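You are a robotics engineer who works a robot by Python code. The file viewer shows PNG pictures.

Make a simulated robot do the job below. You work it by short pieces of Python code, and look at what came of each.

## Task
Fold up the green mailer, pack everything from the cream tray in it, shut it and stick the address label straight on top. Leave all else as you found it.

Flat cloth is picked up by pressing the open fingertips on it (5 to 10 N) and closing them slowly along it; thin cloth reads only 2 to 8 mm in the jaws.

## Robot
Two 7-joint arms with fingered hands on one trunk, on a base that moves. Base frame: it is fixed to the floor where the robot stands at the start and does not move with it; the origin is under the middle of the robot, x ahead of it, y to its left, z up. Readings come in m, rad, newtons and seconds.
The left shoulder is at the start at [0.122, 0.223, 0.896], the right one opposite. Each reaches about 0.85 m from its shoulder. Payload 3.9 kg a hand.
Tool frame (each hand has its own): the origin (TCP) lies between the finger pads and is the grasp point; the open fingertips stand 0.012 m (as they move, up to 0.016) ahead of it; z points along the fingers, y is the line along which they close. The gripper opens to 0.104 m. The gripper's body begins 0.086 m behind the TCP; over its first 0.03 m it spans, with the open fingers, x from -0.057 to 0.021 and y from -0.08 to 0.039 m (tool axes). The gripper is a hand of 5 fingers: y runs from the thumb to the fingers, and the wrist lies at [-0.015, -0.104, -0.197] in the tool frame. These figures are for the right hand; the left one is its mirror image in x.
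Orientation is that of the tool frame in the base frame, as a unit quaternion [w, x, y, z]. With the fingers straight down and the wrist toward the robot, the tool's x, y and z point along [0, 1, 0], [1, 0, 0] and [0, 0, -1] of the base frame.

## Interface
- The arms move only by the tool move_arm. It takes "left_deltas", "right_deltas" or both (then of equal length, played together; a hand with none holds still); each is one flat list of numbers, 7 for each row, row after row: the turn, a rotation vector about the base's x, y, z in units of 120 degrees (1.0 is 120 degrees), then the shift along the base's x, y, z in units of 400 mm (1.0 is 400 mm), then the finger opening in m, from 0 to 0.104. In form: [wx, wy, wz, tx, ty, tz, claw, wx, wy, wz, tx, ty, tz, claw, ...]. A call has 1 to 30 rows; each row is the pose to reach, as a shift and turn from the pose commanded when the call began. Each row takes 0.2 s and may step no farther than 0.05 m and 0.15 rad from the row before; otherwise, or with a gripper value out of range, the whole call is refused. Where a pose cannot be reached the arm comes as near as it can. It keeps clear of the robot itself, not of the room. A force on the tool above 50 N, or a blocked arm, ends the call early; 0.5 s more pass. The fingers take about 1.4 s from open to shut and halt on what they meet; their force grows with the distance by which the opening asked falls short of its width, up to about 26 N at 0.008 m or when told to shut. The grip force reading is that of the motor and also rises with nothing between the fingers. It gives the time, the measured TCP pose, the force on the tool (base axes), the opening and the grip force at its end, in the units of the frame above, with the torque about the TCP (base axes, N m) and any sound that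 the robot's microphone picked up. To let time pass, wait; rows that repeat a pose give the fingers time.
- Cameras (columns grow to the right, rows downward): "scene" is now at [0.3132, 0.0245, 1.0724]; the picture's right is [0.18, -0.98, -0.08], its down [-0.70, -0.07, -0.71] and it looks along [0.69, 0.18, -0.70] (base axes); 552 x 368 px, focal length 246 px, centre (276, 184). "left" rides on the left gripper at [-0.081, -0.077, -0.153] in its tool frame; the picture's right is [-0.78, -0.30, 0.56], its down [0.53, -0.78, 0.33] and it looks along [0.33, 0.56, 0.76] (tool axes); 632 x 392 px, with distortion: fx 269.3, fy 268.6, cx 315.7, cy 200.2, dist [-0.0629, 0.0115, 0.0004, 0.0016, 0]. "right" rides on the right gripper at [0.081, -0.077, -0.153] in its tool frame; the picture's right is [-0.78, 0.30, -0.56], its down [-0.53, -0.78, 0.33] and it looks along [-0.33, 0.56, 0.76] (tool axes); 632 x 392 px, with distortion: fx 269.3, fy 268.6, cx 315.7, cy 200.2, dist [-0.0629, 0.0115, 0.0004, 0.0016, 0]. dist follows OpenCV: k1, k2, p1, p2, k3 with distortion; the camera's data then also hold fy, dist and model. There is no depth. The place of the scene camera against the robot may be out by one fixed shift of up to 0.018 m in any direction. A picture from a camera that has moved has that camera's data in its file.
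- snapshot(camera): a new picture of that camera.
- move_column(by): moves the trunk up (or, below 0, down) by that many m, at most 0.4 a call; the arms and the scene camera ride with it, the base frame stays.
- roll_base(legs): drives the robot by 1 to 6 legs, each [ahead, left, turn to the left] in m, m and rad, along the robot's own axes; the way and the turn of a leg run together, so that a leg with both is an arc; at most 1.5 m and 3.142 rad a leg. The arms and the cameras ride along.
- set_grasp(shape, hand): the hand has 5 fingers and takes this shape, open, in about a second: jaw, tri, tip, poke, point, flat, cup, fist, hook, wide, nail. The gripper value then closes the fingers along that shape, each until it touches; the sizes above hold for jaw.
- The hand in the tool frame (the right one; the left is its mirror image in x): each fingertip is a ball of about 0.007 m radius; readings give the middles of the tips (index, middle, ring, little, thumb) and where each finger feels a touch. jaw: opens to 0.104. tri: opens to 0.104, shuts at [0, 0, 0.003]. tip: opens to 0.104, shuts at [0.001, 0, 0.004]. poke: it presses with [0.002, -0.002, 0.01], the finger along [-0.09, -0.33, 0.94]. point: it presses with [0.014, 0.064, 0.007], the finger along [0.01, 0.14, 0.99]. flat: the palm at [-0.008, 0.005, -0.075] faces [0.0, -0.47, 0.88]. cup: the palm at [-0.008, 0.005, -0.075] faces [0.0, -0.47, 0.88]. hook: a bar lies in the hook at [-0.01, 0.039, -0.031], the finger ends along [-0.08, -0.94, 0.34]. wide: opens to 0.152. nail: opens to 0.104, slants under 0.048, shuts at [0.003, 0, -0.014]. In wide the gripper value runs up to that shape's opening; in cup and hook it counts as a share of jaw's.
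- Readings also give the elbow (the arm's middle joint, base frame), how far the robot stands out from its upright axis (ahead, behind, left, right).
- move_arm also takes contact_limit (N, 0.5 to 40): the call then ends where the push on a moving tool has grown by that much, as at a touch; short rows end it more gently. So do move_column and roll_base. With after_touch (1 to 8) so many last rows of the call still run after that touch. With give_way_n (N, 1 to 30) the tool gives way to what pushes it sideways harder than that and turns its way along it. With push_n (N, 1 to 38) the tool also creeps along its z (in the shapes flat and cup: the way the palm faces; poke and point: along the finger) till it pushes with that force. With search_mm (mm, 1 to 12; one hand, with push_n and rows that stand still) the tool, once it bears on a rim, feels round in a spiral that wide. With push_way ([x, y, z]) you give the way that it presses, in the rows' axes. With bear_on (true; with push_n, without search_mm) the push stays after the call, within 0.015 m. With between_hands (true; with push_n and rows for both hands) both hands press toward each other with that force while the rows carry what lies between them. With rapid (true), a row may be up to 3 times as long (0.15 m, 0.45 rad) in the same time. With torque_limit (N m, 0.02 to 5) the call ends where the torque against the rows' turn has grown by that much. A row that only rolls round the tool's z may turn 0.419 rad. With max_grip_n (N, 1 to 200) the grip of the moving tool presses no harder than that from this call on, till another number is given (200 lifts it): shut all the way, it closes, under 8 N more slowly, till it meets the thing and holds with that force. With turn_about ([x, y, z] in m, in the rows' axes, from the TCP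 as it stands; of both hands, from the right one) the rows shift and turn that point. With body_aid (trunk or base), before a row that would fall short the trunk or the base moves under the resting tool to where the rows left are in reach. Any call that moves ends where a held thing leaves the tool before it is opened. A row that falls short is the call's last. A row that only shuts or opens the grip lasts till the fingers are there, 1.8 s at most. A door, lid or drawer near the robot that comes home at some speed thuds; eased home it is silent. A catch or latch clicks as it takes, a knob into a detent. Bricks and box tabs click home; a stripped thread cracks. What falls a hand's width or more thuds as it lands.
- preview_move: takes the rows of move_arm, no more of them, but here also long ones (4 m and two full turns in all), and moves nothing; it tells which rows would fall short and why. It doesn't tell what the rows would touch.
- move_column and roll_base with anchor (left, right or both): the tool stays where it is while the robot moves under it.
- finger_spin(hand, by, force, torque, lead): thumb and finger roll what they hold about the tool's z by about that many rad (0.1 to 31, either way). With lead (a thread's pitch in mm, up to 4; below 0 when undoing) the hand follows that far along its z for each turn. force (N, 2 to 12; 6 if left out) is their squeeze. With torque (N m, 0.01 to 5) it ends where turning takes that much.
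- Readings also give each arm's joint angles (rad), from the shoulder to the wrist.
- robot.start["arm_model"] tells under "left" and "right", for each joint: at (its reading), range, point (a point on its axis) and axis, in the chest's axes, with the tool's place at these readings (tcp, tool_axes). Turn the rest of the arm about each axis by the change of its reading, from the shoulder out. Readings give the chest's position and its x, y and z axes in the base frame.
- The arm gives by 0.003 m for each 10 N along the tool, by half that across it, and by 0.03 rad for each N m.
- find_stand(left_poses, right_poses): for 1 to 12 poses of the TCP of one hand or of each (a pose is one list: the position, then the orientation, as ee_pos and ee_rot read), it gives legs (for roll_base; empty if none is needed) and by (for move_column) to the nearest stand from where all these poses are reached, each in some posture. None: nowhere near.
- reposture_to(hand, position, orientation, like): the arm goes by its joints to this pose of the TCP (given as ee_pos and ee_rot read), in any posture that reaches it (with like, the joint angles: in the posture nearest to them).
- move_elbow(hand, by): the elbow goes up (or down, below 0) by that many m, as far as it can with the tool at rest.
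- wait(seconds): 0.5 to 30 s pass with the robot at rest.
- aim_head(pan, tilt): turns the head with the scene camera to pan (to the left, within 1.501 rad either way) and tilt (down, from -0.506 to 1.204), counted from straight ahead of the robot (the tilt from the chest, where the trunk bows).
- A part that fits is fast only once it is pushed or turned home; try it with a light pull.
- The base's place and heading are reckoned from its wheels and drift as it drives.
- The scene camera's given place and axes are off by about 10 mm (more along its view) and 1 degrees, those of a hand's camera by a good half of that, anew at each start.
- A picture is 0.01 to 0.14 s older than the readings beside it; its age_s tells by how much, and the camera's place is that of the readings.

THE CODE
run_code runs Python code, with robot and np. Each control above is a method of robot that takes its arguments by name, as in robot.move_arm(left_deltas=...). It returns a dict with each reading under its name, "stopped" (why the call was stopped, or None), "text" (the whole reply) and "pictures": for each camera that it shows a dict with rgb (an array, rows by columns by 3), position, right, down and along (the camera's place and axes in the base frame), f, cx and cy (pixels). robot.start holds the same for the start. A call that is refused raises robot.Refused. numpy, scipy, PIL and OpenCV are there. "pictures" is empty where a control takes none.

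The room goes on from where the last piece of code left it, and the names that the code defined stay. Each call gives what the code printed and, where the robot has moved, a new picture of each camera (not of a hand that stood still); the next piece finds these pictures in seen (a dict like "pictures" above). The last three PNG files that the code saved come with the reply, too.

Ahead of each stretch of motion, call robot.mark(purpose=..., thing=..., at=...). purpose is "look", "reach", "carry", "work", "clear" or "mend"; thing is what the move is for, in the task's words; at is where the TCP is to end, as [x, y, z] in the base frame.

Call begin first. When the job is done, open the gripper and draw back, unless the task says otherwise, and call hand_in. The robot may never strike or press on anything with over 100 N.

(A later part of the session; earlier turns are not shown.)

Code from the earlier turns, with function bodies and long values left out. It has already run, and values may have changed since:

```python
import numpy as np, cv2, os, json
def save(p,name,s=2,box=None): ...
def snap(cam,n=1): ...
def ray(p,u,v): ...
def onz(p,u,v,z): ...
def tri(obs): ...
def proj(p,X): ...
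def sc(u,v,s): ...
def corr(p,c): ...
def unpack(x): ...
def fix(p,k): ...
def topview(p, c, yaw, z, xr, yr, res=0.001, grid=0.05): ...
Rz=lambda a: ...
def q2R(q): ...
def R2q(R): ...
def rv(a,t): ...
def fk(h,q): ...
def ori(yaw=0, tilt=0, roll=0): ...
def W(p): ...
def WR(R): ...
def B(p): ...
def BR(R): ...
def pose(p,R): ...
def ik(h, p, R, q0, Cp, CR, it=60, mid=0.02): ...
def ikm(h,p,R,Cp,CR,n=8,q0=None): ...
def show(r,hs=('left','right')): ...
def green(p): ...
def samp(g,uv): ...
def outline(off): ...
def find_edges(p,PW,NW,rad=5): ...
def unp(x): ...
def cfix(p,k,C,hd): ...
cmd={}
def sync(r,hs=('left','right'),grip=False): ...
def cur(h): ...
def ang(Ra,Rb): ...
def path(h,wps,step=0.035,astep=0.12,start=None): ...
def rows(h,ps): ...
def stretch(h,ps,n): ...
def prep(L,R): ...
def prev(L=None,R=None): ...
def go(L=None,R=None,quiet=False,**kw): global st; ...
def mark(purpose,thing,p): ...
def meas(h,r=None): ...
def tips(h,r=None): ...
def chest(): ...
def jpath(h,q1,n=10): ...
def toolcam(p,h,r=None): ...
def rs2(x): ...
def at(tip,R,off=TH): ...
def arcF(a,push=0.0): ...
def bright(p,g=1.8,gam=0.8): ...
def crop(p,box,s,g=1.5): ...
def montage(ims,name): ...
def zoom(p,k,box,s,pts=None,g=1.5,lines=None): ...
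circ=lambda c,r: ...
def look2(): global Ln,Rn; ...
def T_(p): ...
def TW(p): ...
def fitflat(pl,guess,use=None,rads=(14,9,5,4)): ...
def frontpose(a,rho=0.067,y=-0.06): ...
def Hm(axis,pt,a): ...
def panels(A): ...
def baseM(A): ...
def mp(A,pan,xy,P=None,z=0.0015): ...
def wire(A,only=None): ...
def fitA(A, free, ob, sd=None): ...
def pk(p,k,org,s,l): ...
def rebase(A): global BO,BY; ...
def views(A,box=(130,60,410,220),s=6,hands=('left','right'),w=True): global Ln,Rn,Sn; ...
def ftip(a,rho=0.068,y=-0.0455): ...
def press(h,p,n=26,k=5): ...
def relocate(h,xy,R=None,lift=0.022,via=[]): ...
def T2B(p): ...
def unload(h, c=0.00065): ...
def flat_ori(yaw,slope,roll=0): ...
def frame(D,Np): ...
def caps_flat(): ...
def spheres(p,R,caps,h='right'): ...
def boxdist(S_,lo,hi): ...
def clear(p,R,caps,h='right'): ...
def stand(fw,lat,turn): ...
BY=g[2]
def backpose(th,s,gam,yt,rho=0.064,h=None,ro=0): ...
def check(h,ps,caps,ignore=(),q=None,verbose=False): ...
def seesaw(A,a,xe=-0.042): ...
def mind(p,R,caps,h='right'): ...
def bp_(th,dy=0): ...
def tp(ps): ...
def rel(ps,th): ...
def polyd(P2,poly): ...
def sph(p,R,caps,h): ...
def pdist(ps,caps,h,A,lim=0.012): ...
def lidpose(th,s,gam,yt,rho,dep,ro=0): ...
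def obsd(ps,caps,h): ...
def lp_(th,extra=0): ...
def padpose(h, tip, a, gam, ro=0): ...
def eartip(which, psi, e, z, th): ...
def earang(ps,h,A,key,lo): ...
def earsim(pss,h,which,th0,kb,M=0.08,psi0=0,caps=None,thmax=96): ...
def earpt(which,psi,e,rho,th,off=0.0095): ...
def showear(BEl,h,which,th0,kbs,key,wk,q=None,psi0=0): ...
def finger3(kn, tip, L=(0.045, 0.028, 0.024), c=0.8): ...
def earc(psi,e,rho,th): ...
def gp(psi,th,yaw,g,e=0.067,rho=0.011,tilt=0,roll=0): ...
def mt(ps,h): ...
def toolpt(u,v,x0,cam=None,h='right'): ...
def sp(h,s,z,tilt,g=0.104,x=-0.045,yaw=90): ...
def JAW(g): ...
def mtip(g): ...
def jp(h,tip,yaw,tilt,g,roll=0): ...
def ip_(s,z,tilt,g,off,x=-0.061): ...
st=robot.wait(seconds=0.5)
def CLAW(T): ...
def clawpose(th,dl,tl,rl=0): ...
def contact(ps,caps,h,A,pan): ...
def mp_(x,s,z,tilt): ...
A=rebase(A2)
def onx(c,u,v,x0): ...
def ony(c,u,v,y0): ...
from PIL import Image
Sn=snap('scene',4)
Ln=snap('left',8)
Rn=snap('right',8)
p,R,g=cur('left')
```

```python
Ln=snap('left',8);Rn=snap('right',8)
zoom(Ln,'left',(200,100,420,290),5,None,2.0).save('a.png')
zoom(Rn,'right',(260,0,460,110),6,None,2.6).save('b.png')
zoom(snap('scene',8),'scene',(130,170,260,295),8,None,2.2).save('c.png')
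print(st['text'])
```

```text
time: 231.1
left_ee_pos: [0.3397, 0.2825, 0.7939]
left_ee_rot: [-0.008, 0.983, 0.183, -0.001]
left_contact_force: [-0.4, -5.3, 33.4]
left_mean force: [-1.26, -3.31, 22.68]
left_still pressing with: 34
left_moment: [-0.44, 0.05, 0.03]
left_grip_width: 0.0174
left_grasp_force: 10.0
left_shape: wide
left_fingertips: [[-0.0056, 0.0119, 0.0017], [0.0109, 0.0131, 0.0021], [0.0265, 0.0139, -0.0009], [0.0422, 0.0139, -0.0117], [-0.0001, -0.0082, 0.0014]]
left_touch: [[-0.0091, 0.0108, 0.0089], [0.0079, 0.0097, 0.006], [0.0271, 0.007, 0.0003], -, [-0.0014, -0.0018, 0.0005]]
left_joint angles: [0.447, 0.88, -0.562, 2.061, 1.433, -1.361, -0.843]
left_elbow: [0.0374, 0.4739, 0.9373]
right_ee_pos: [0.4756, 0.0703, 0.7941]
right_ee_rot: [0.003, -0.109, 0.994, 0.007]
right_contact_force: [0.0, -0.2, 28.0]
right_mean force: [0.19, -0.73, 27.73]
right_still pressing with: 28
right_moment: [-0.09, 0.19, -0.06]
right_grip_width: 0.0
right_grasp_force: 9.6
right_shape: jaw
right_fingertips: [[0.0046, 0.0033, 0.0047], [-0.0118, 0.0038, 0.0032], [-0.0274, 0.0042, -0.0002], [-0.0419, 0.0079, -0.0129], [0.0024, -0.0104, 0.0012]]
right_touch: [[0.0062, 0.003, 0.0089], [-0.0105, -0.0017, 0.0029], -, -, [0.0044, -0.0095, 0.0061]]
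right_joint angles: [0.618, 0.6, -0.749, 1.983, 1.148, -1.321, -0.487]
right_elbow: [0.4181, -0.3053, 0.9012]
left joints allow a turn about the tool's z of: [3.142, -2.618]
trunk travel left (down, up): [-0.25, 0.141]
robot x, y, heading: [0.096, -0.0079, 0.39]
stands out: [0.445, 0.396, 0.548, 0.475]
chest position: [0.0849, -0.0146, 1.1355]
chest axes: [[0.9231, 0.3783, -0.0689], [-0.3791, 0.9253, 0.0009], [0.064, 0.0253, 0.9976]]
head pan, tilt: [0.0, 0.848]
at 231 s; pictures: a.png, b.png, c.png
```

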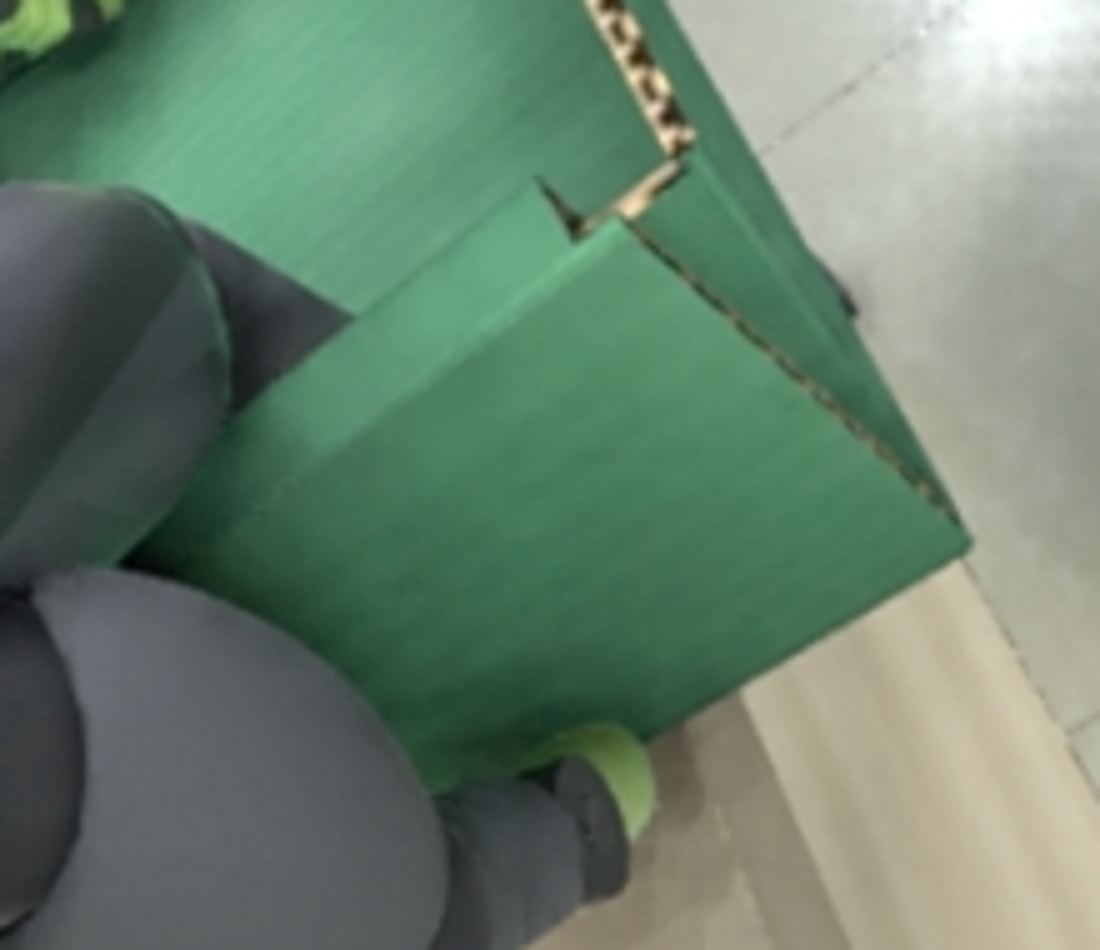

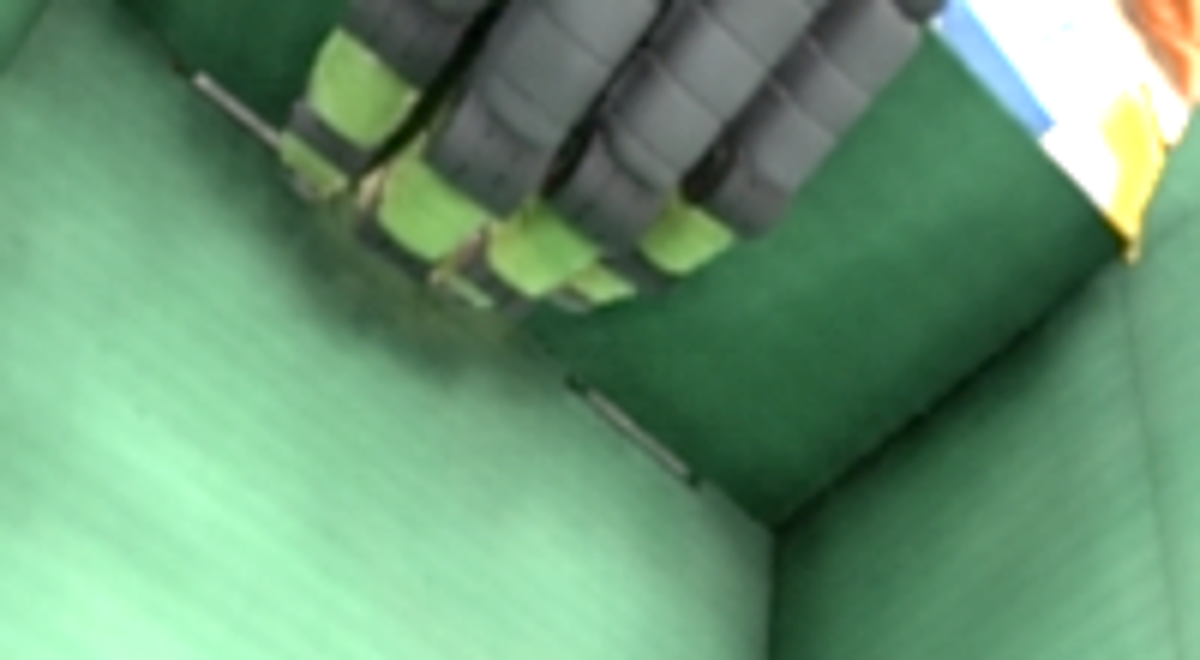

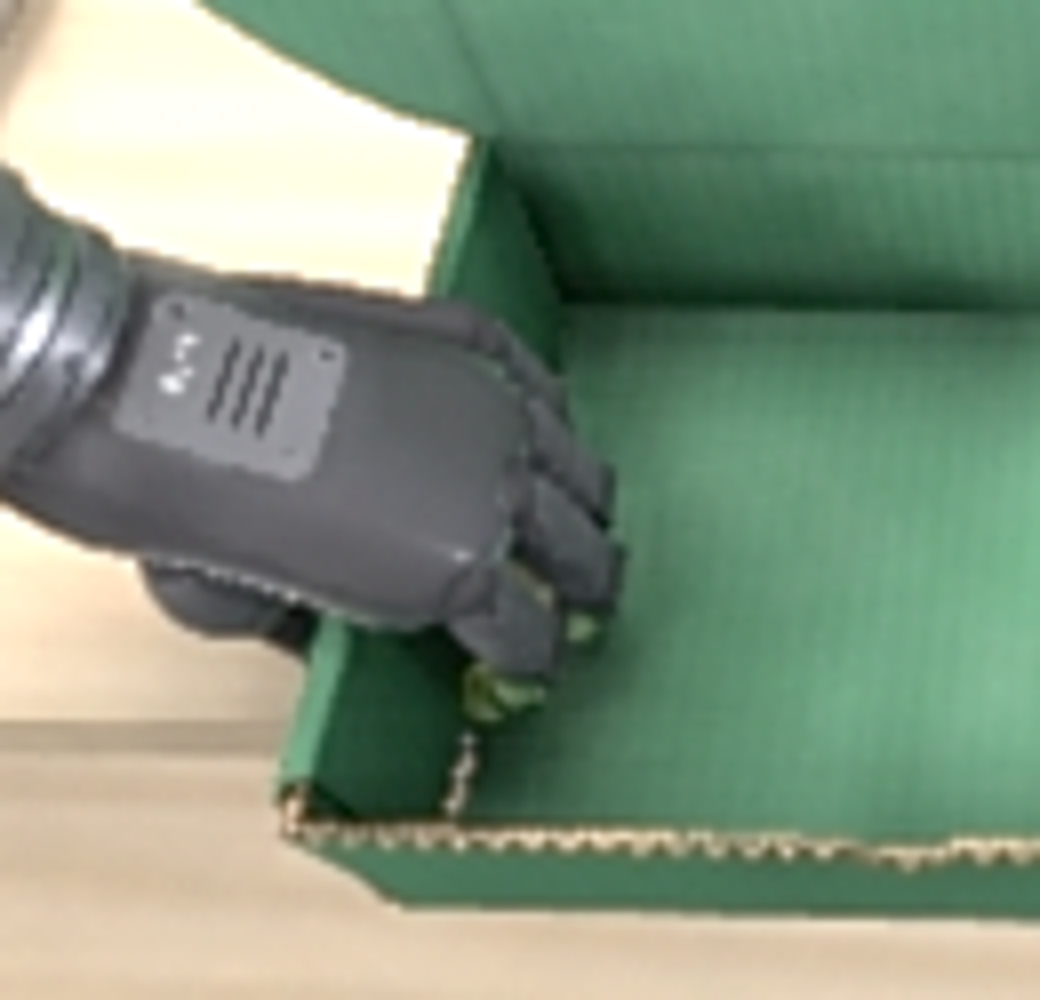

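```python
p,R,g=cur('left');piv=np.array([p[0],0.1285,0.010])
Q=ori(-90,7)@R.T
p2=piv+Q@(p-piv)+np.array([0,0.002,0])
print(p,p2)
mark('work','green mailer: press the left wall top down so its tabs click',p2)
go(L=path('left',[(p2,Q@R,None)]+[(None,None,None)]*4,astep=0.04),push_n=34,push_way=[0,0,-1],bear_on=True,max_grip_n=18)
print(tips('left').round(4))
Rn=snap('right',8);zoom(Rn,'right',(260,0,460,110),6,None,2.6).save('b.png')
Ln=snap('left',4);zoom(Ln,'left',(200,100,420,290),5,None,2.0).save('a.png')
```

```text
[-0.0273  0.1334  0.0117] [-0.0273  0.1355  0.011 ]
t 232.9 stopped None
left B [-0.027   0.1341  0.0091] F [ -1.1 -12.   35.4] M [0.67, 0.48, -0.29] w 0.0168 gf 18.5 wide q [0.377, 0.906, -0.503, 2.023, 1.543, -1.288, -0.962] el [-0.26  0.43  0.16]
  >> left_mean force: [3.52, -10.89, 34.1]
  >> left_still pressing with: 34
  >> left_touch: [[-0.0082, 0.0101, 0.0053], [0.0087, 0.0089, 0.0043], [0.0267, 0.0079, 0.0006], [0.0477, 0.0147, -0.0718], [-0.0019, -0.0018, 0.0006]]
  >> right_mean force: [-0.06, 1.12, 26.95]
  >> right_still pressing with: 28
  >> right_touch: [[0.0085, 0.0038, 0.0092], [-0.0104, -0.0011, 0.0025], -, -, [0.0034, -0.0083, 0.0073]]
  >> left joints allow a turn about the tool's z of: [2.967, -2.618]
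[[-0.0338  0.1215  0.0089]
 [-0.0161  0.1208  0.0083]
 [-0.0002  0.1199  0.0102]
 [ 0.0161  0.1211  0.0231]
 [-0.0286  0.1402  0.0082]]
at 233 s; pictures: scene, left, b.png, a.png
```

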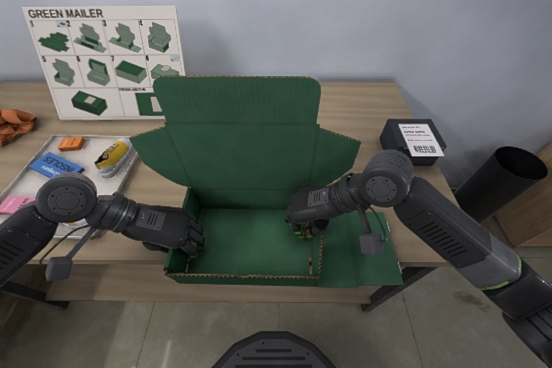

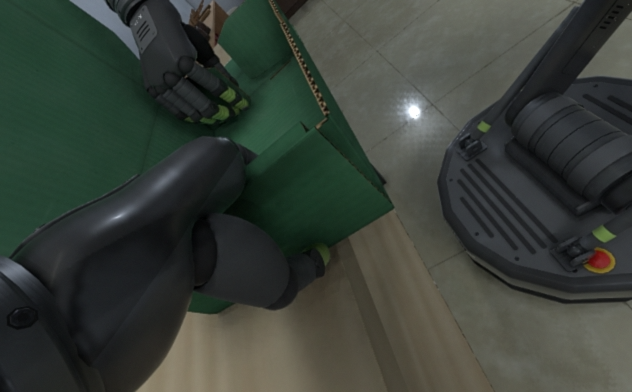

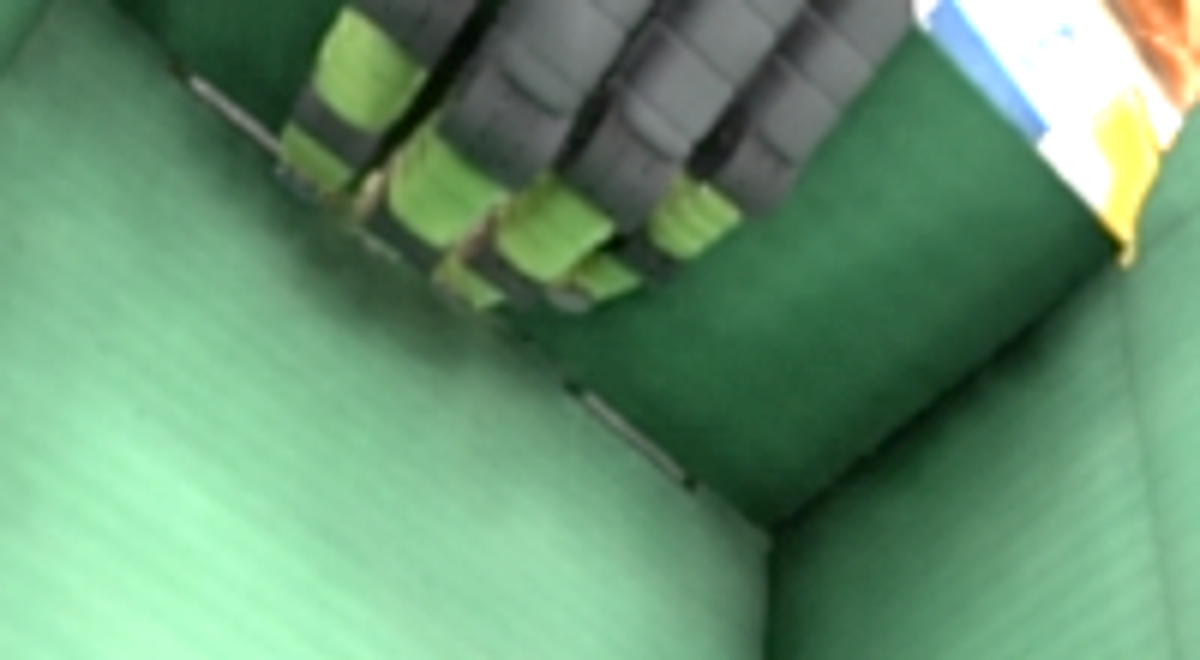

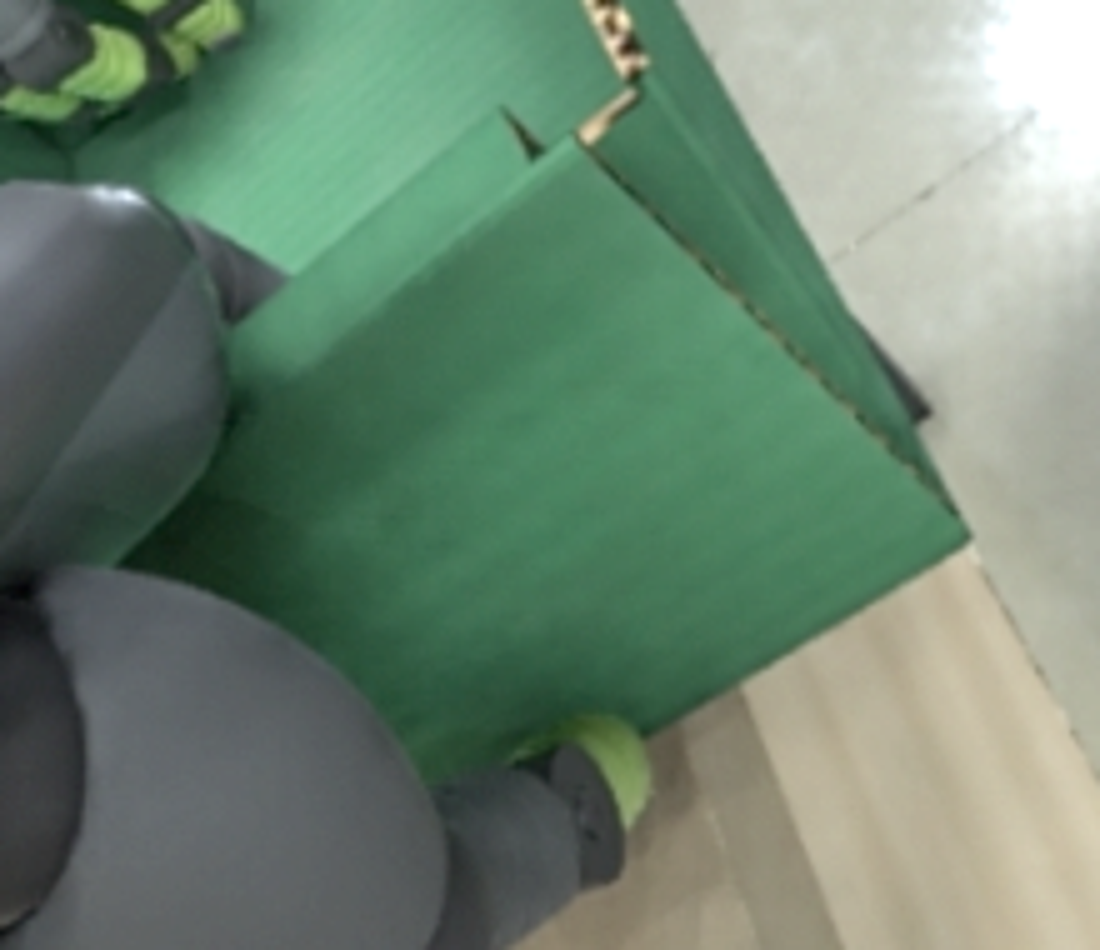

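```python
Sn=snap('scene',16)
zoom(Sn,'scene',(370,205,420,295),12,None,1.3).save('a.png')
Rn=snap('right',16)
zoom(Rn,'right',(280,0,400,100),10,None,3.0).save('b.png')
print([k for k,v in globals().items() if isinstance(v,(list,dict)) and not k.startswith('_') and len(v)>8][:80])
```

```text
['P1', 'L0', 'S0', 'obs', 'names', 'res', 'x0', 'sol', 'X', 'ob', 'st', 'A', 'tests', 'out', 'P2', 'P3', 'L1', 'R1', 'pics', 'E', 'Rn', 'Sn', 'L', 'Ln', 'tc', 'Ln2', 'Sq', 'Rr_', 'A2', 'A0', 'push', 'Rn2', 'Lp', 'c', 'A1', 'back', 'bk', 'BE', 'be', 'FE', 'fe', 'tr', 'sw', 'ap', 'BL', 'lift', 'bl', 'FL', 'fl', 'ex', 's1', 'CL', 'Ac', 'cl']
at 233 s; pictures: a.png, b.png
```

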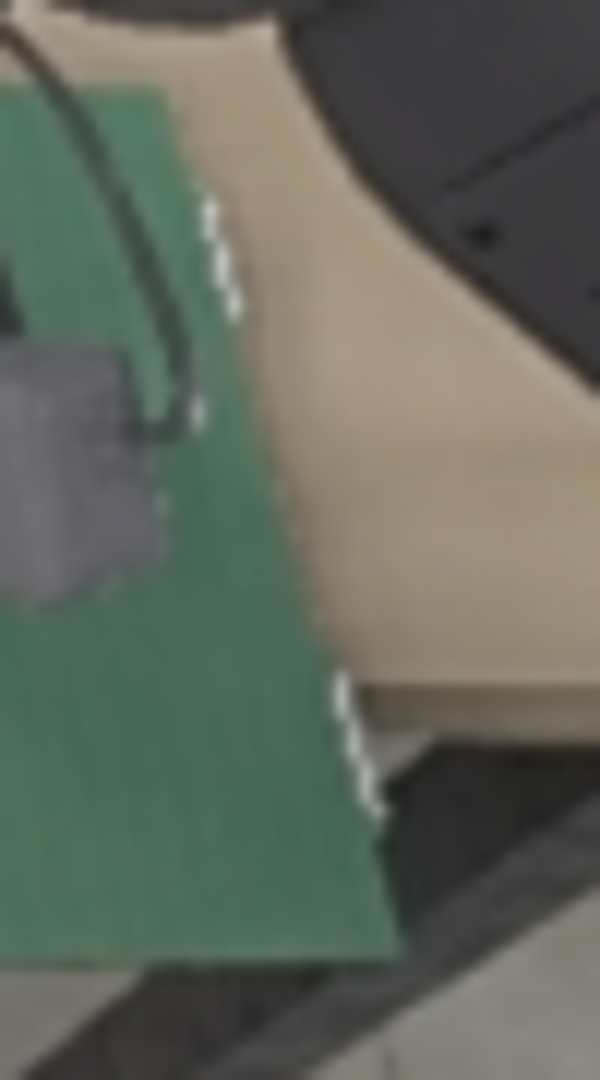

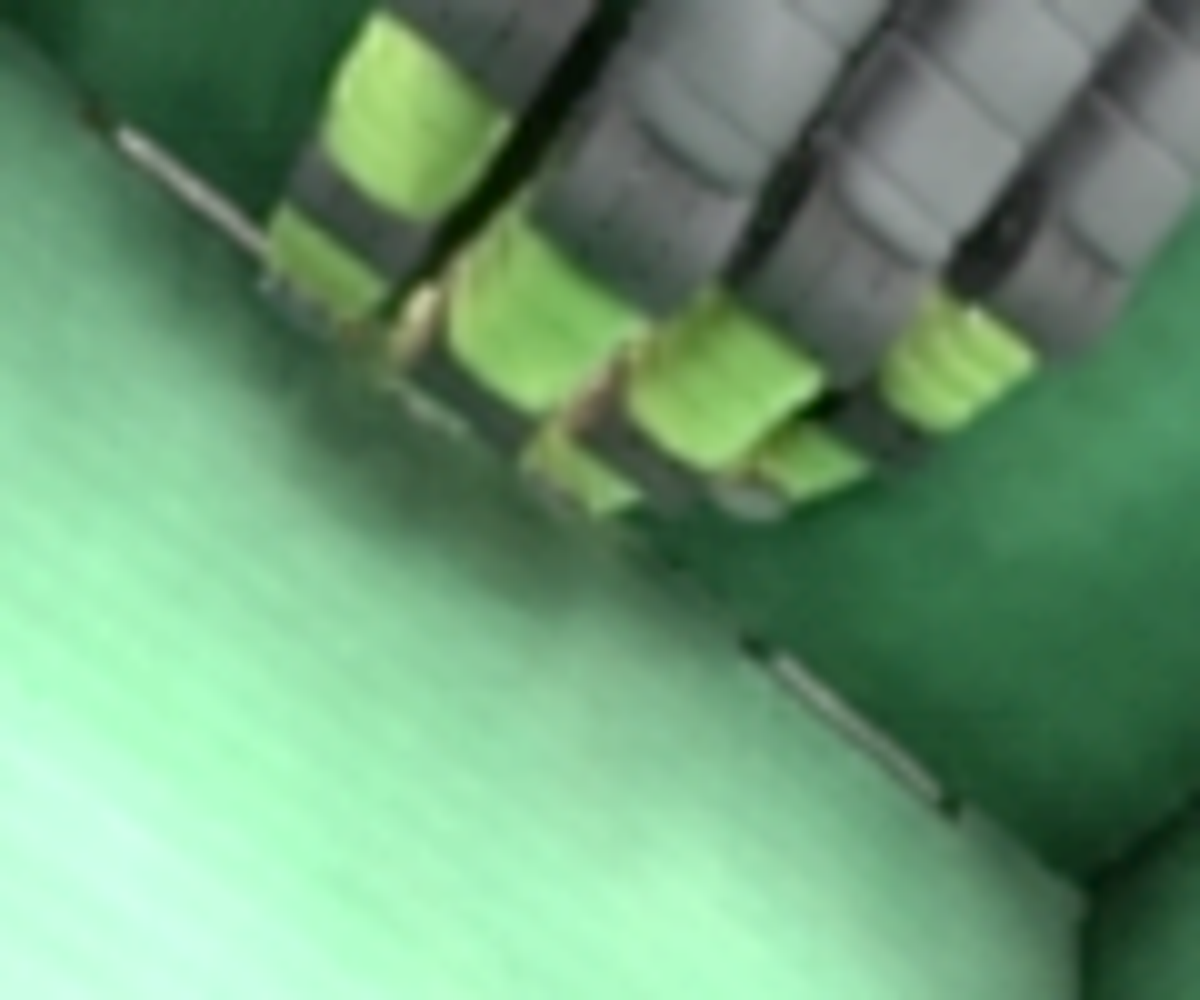

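```python
LOG=[]
_ma=robot.move_arm
def sounds(r): return [l for l in r['text'].split('\n') if any(w in l.lower() for w in ('sound','click','heard','thud','microphone'))]
_go=go
def go(L=None,R=None,quiet=False,**kw):
    global st
    d=prep(L,R);n=len(next(iter(d.values())))
    for k in range(0,n,30):
        st=robot.move_arm(**{h+'_deltas':rows(h,p[k:k+30]) for h,p in d.items()},**kw);LOG.append(st['text'])
        if sounds(st): print('SOUND',sounds(st))
        for h,p in d.items():
            e=p[k:k+30][-1];cmd[h]=[W(e[0]),WR(e[1]),e[2]]
            err=np.linalg.norm(np.array(st[h+'_ee_pos'])-cmd[h][0]);ea=ang(q2R(st[h+'_ee_rot']),cmd[h][1])
            if st['stopped'] or 'push_n' in kw or 'give_way_n' in kw: sync(st,[h])
            elif err>0.004 or ea>0.03: print('!! off',h,round(err,4),round(ea,3))
        if st['stopped']:break
    if not quiet: show(st,list(d))
    return st
p,R,g=cur('left')
mark('work','green mailer: ease the left inner wall into its slots',p)
go(L=[(p,R,0.034)]*4,push_n=34,push_way=[0,0,-1],bear_on=True)
print(tips('left').round(4))
Rn=snap('right',8);zoom(Rn,'right',(260,0,460,110),6,None,2.6).save('b.png')
Ln=snap('left',4);zoom(Ln,'left',(200,100,420,290),5,None,2.0).save('a.png')
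zoom(snap('scene',8),'scene',(130,170,260,295),8,None,2.2).save('c.png')
```

```text
t 235.1 stopped None
left B [-0.0264  0.1343  0.0111] F [  0.  -11.6  36.1] M [0.35, 0.29, 0.02] w 0.0374 gf 0.0 wide q [0.372, 0.909, -0.497, 2.028, 1.545, -1.279, -0.956] el [-0.26  0.43  0.15]
  >> left_mean force: [3.37, -10.88, 34.26]
  >> left_still pressing with: 34
  >> left_touch: [[-0.0094, 0.0235, 0.0125], [0.0068, 0.0267, 0.0129], -, [0.0473, 0.0149, -0.0723], [-0.0053, -0.0212, 0.0104]]
  >> right_mean force: [-0.09, 0.76, 26.63]
  >> right_still pressing with: 28
  >> right_touch: [[0.0076, 0.0048, 0.0092], [-0.0115, -0.0018, 0.0031], -, -, [0.0028, -0.0078, 0.007]]
  >> left joints allow a turn about the tool's z of: [2.967, -2.618]
[[-0.0314  0.1108  0.0091]
 [-0.0157  0.1055  0.0094]
 [ 0.0007  0.1101  0.0137]
 [ 0.0162  0.1092  0.0273]
 [-0.0274  0.154   0.0077]]
at 235 s; pictures: scene, left, b.png, a.png, c.png
```

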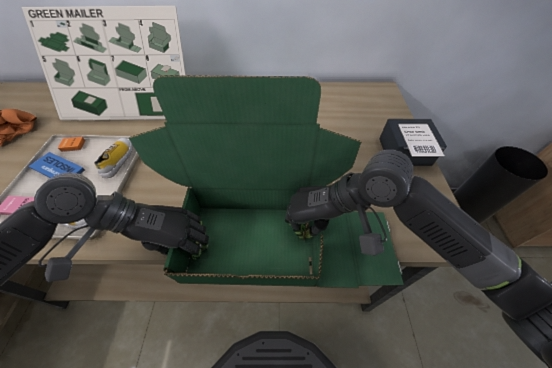

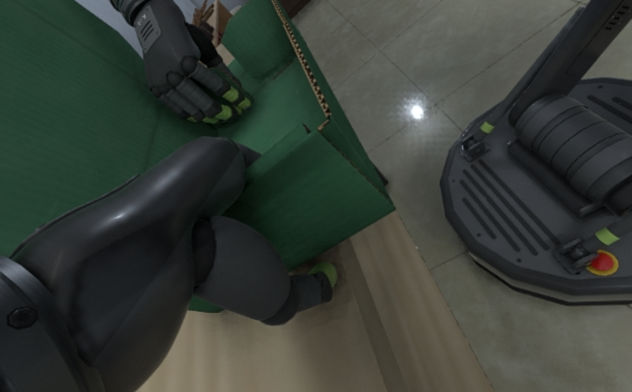

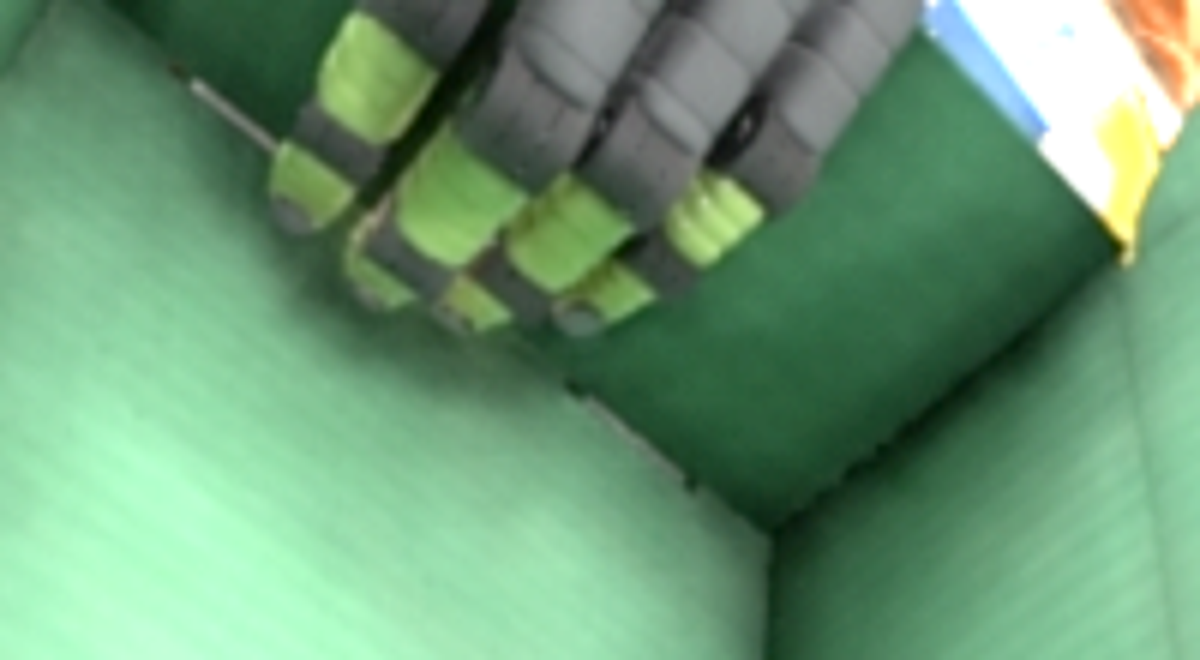

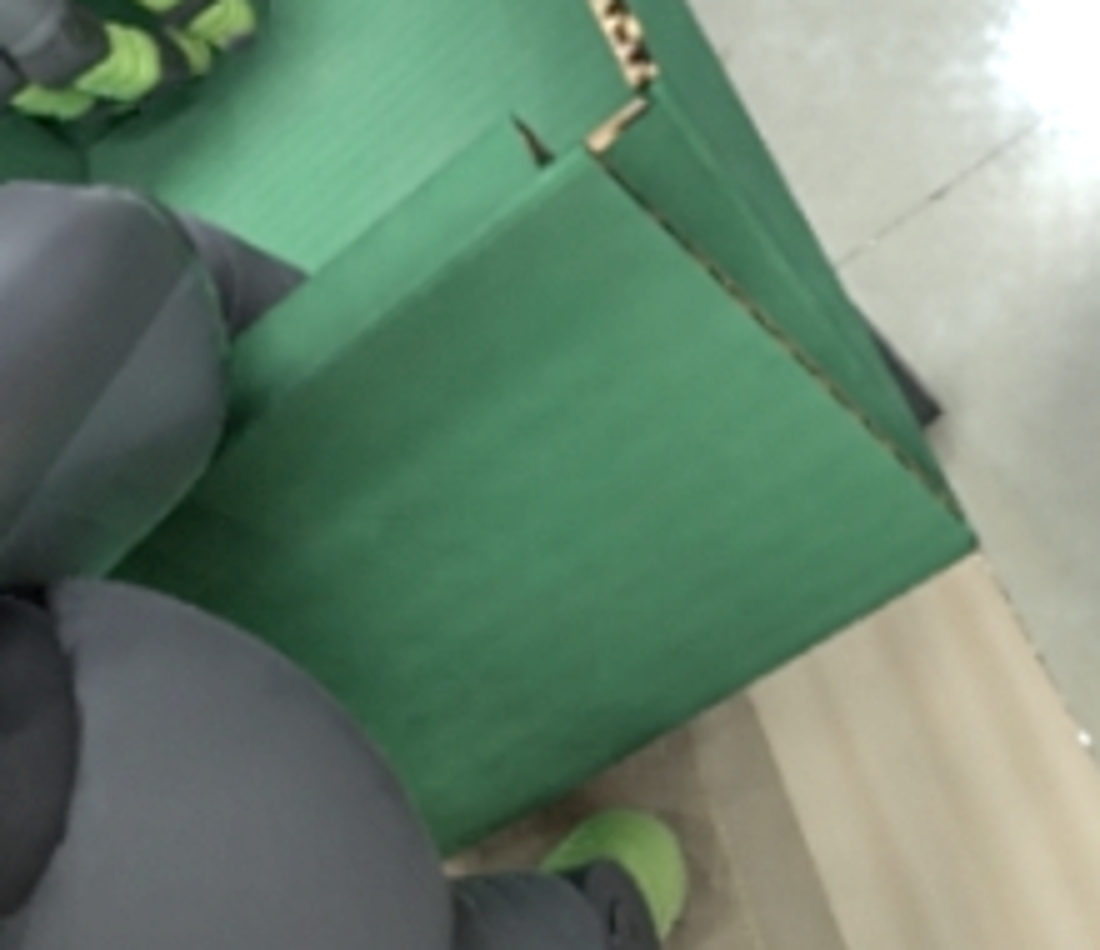

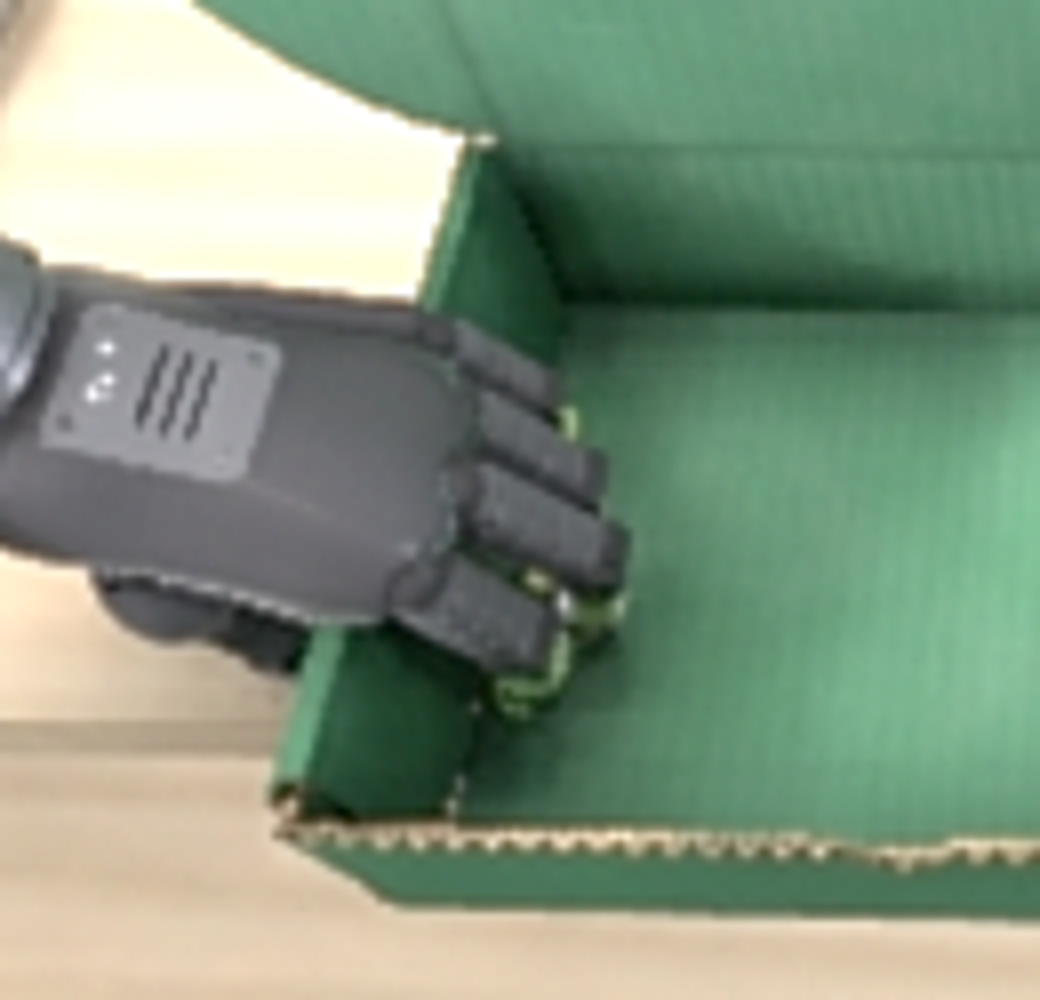

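```python
print([k for k in st.keys()])
p,R,g=cur('left')
mark('work','green mailer: press the left wall top down so its tabs click',p)
go(L=[(p,R,0.150)]*6,push_n=38,push_way=[0,0,-1],bear_on=True)
print(tips('left').round(4))
Rn=snap('right',8);zoom(Rn,'right',(260,0,460,110),6,None,2.6).save('b.png')
Ln=snap('left',4);zoom(Ln,'left',(200,100,420,290),5,None,2.0).save('a.png')
zoom(snap('scene',8),'scene',(130,170,260,295),8,None,2.2).save('c.png')
```

```text
['stopped', 'text', 'time', 'left_ee_pos', 'left_ee_rot', 'left_contact_force', 'left_mean force', 'left_still pressing with', 'left_moment', 'left_grip_width', 'left_grasp_force', 'left_shape', 'left_fingertips', 'left_touch', 'left_joint angles', 'left_elbow', 'right_ee_pos', 'right_ee_rot', 'right_contact_force', 'right_mean force', 'right_still pressing with', 'right_moment', 'right_grip_width', 'right_grasp_force', 'right_shape', 'right_fingertips', 'right_touch', 'right_joint angles', 'right_elbow', "left joints allow a turn about the tool's z of", 'trunk travel left (down, up)', 'robot x, y, heading', 'stands out', 'chest position', 'chest axes', 'head pan, tilt', 'pictures']
t 237.6 stopped None
left B [-0.026   0.1329  0.007 ] F [  0.4 -15.6  36.8] M [1.08, 0.22, 0.33] w 0.1501 gf 0.0 wide q [0.365, 0.906, -0.503, 2.032, 1.522, -1.267, -0.951] el [-0.26  0.43  0.16]
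  >> left_mean force: [4.27, -13.25, 36.66]
  >> left_still pressing with: 38
  >> right_mean force: [-0.36, 1.28, 26.46]
  >> right_still pressing with: 28
  >> right_touch: [[0.0081, 0.0034, 0.0093], [-0.0112, -0.0018, 0.0029], -, -, [0.0027, -0.0075, 0.0059]]
  >> left joints allow a turn about the tool's z of: [2.967, -2.618]
[[-0.0314  0.0531  0.0269]
 [-0.0139  0.0528  0.0263]
 [ 0.0024  0.0529  0.0312]
 [ 0.02    0.0602  0.0521]
 [-0.0279  0.2166  0.0131]]
at 238 s; pictures: scene, left, b.png, a.png, c.png
```

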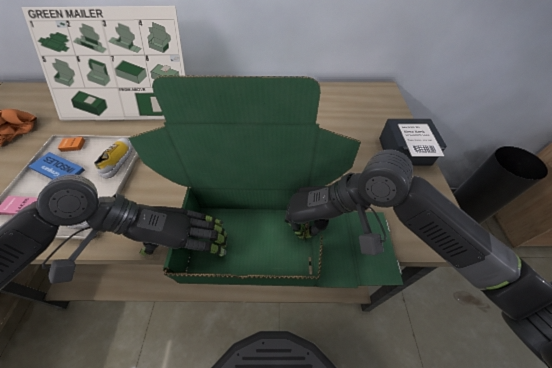

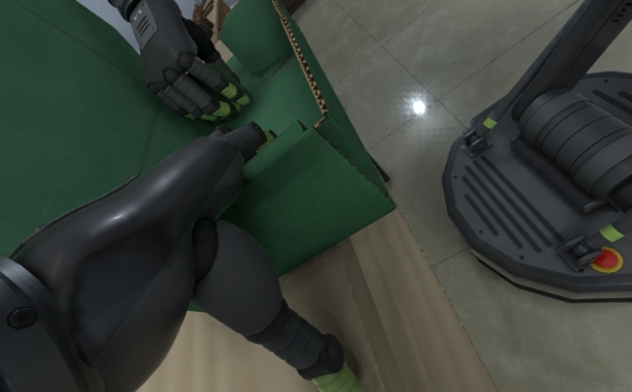

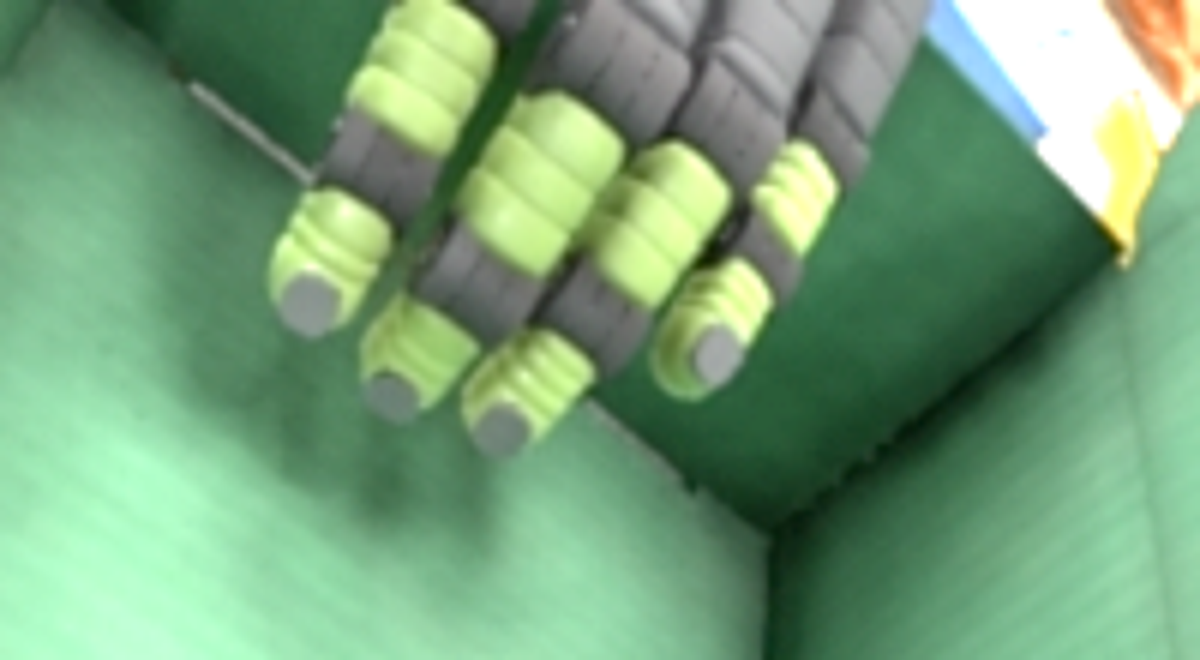

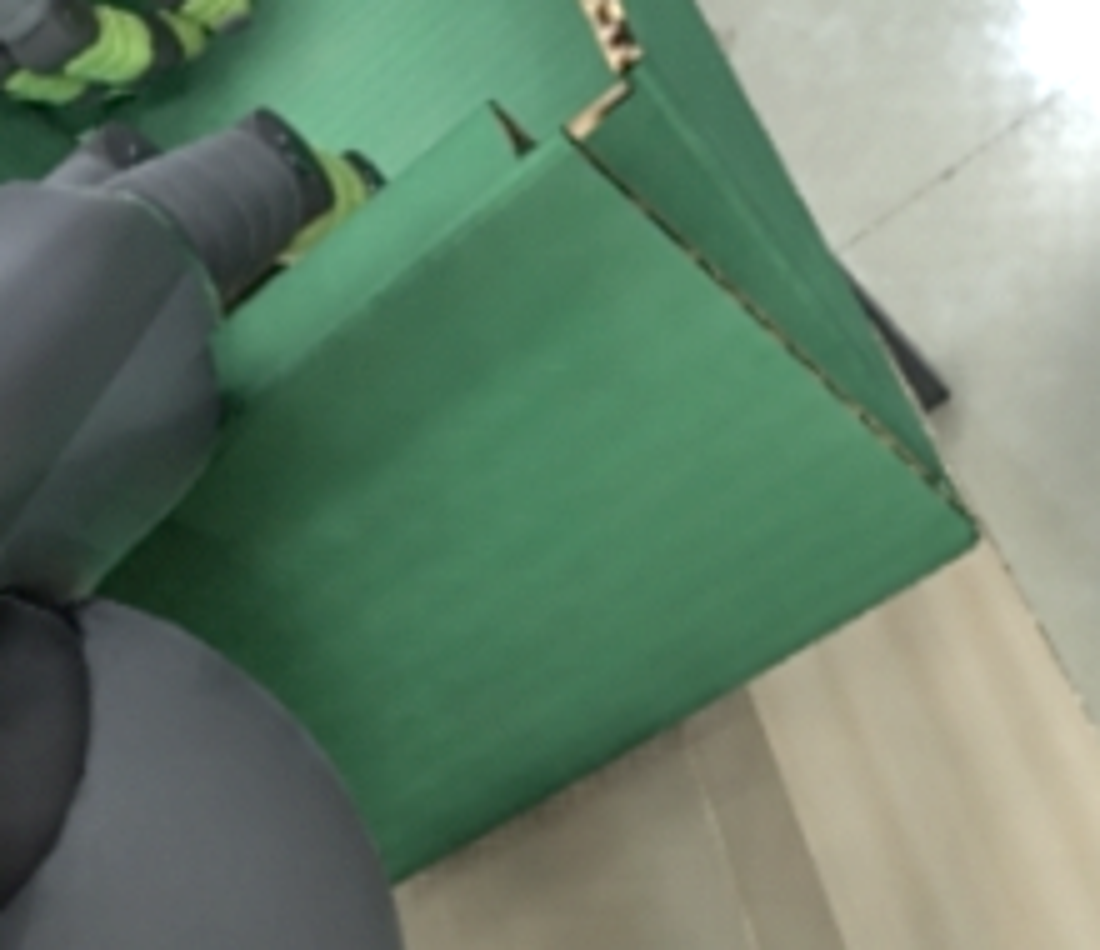

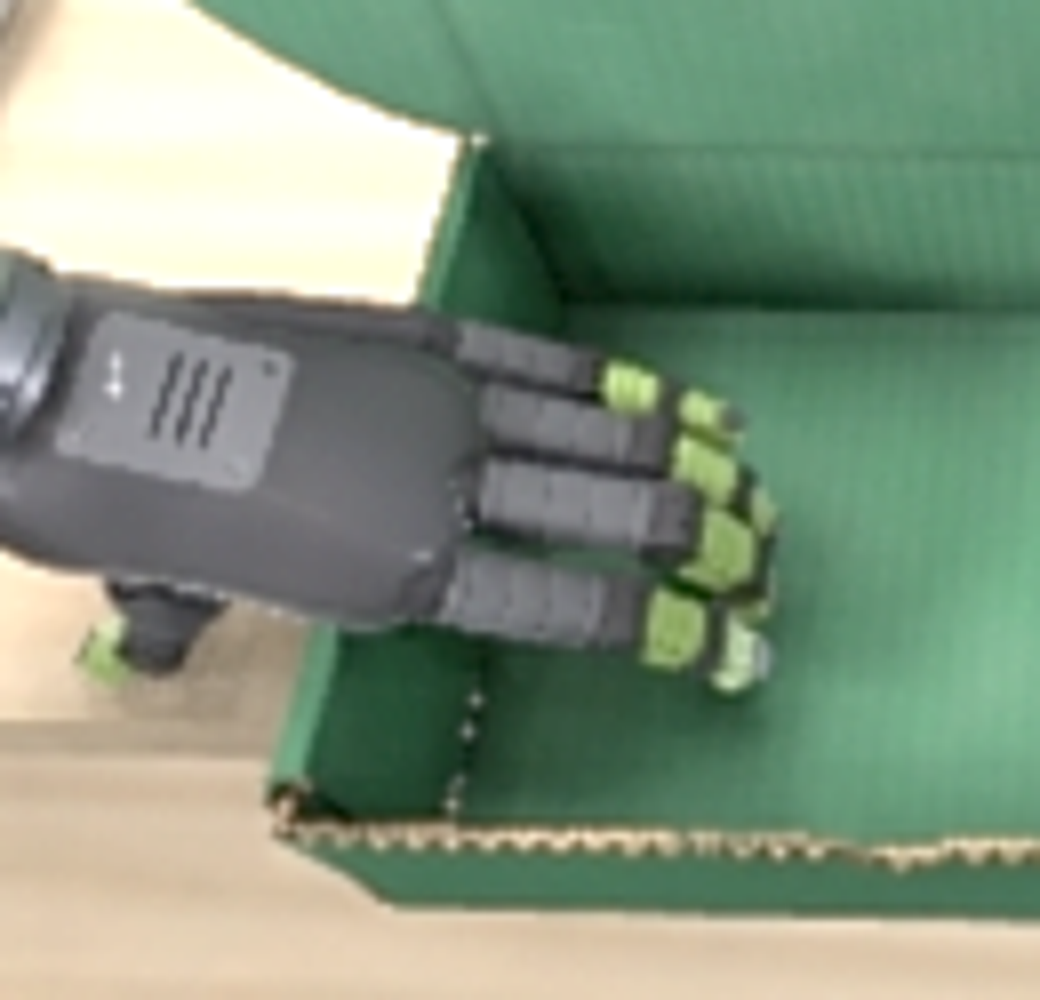

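```python
unload('left');cmd['left'][0]=cmd['left'][0]+Rz(BY)@np.array([0,0.005,0])
p,R,g=cur('left');print(p)
mark('reach','green mailer: hold its floor down',[-0.020,0.114,0.016])
ps=path('left',[([-0.026,0.135,0.022],ori(-90,3),0.150,0.02),([-0.023,0.126,0.030],ori(-90,-2),0.10),([-0.020,0.116,0.030],ori(-90,-5),0.06),(None,None,None)])
for q in ps[1:]: print(q[0],pdist(q,JAW(q[2]),'left',{**A,'iL':180,'sL':90}))
go(L=ps,max_grip_n=200)
print(tips('left').round(4))
Rn=snap('right',8);zoom(Rn,'right',(260,0,460,110),6,None,2.6).save('b.png')
zoom(snap('scene',8),'scene',(130,170,260,295),8,None,2.2).save('c.png')
```

```text
[-0.026   0.1379 -0.0169]
[-0.026  0.135  0.022] {'sL': (7.6, 6.0, '+'), 'iL': (2.4, 6.0, '-')}
[-0.023  0.126  0.03 ] {}
[-0.02   0.116  0.03 ] {'feL': (4.0, 12.9, '-'), 'sL': (10.8, 14.8, '-')}
[-0.02   0.116  0.03 ] {'feL': (4.0, 12.9, '-'), 'sL': (10.8, 14.8, '-')}
!! off left 0.0075 0.027
t 239.1 stopped None
left B [-0.0223  0.1181  0.0368] F [-0.2  0.6  0.2] M [0.03, 0.01, 0.02] w 0.0953 gf 0.1 wide q [0.579, 0.826, -0.623, 2.091, 1.408, -1.471, -0.705] el [-0.21  0.41  0.16]
  >> right_still pressing with: 28
  >> right_touch: [[0.0074, 0.0035, 0.008], [-0.0111, -0.0013, 0.0031], -, -, [0.0041, -0.009, 0.0071]]
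  >> left joints allow a turn about the tool's z of: [2.967, -1.745]
[[-0.0287  0.0705  0.0299]
 [-0.0116  0.0699  0.0289]
 [ 0.0042  0.0695  0.0331]
 [ 0.0203  0.0669  0.0473]
 [-0.0213  0.1801  0.0401]]
at 240 s; pictures: scene, left, b.png, c.png
```

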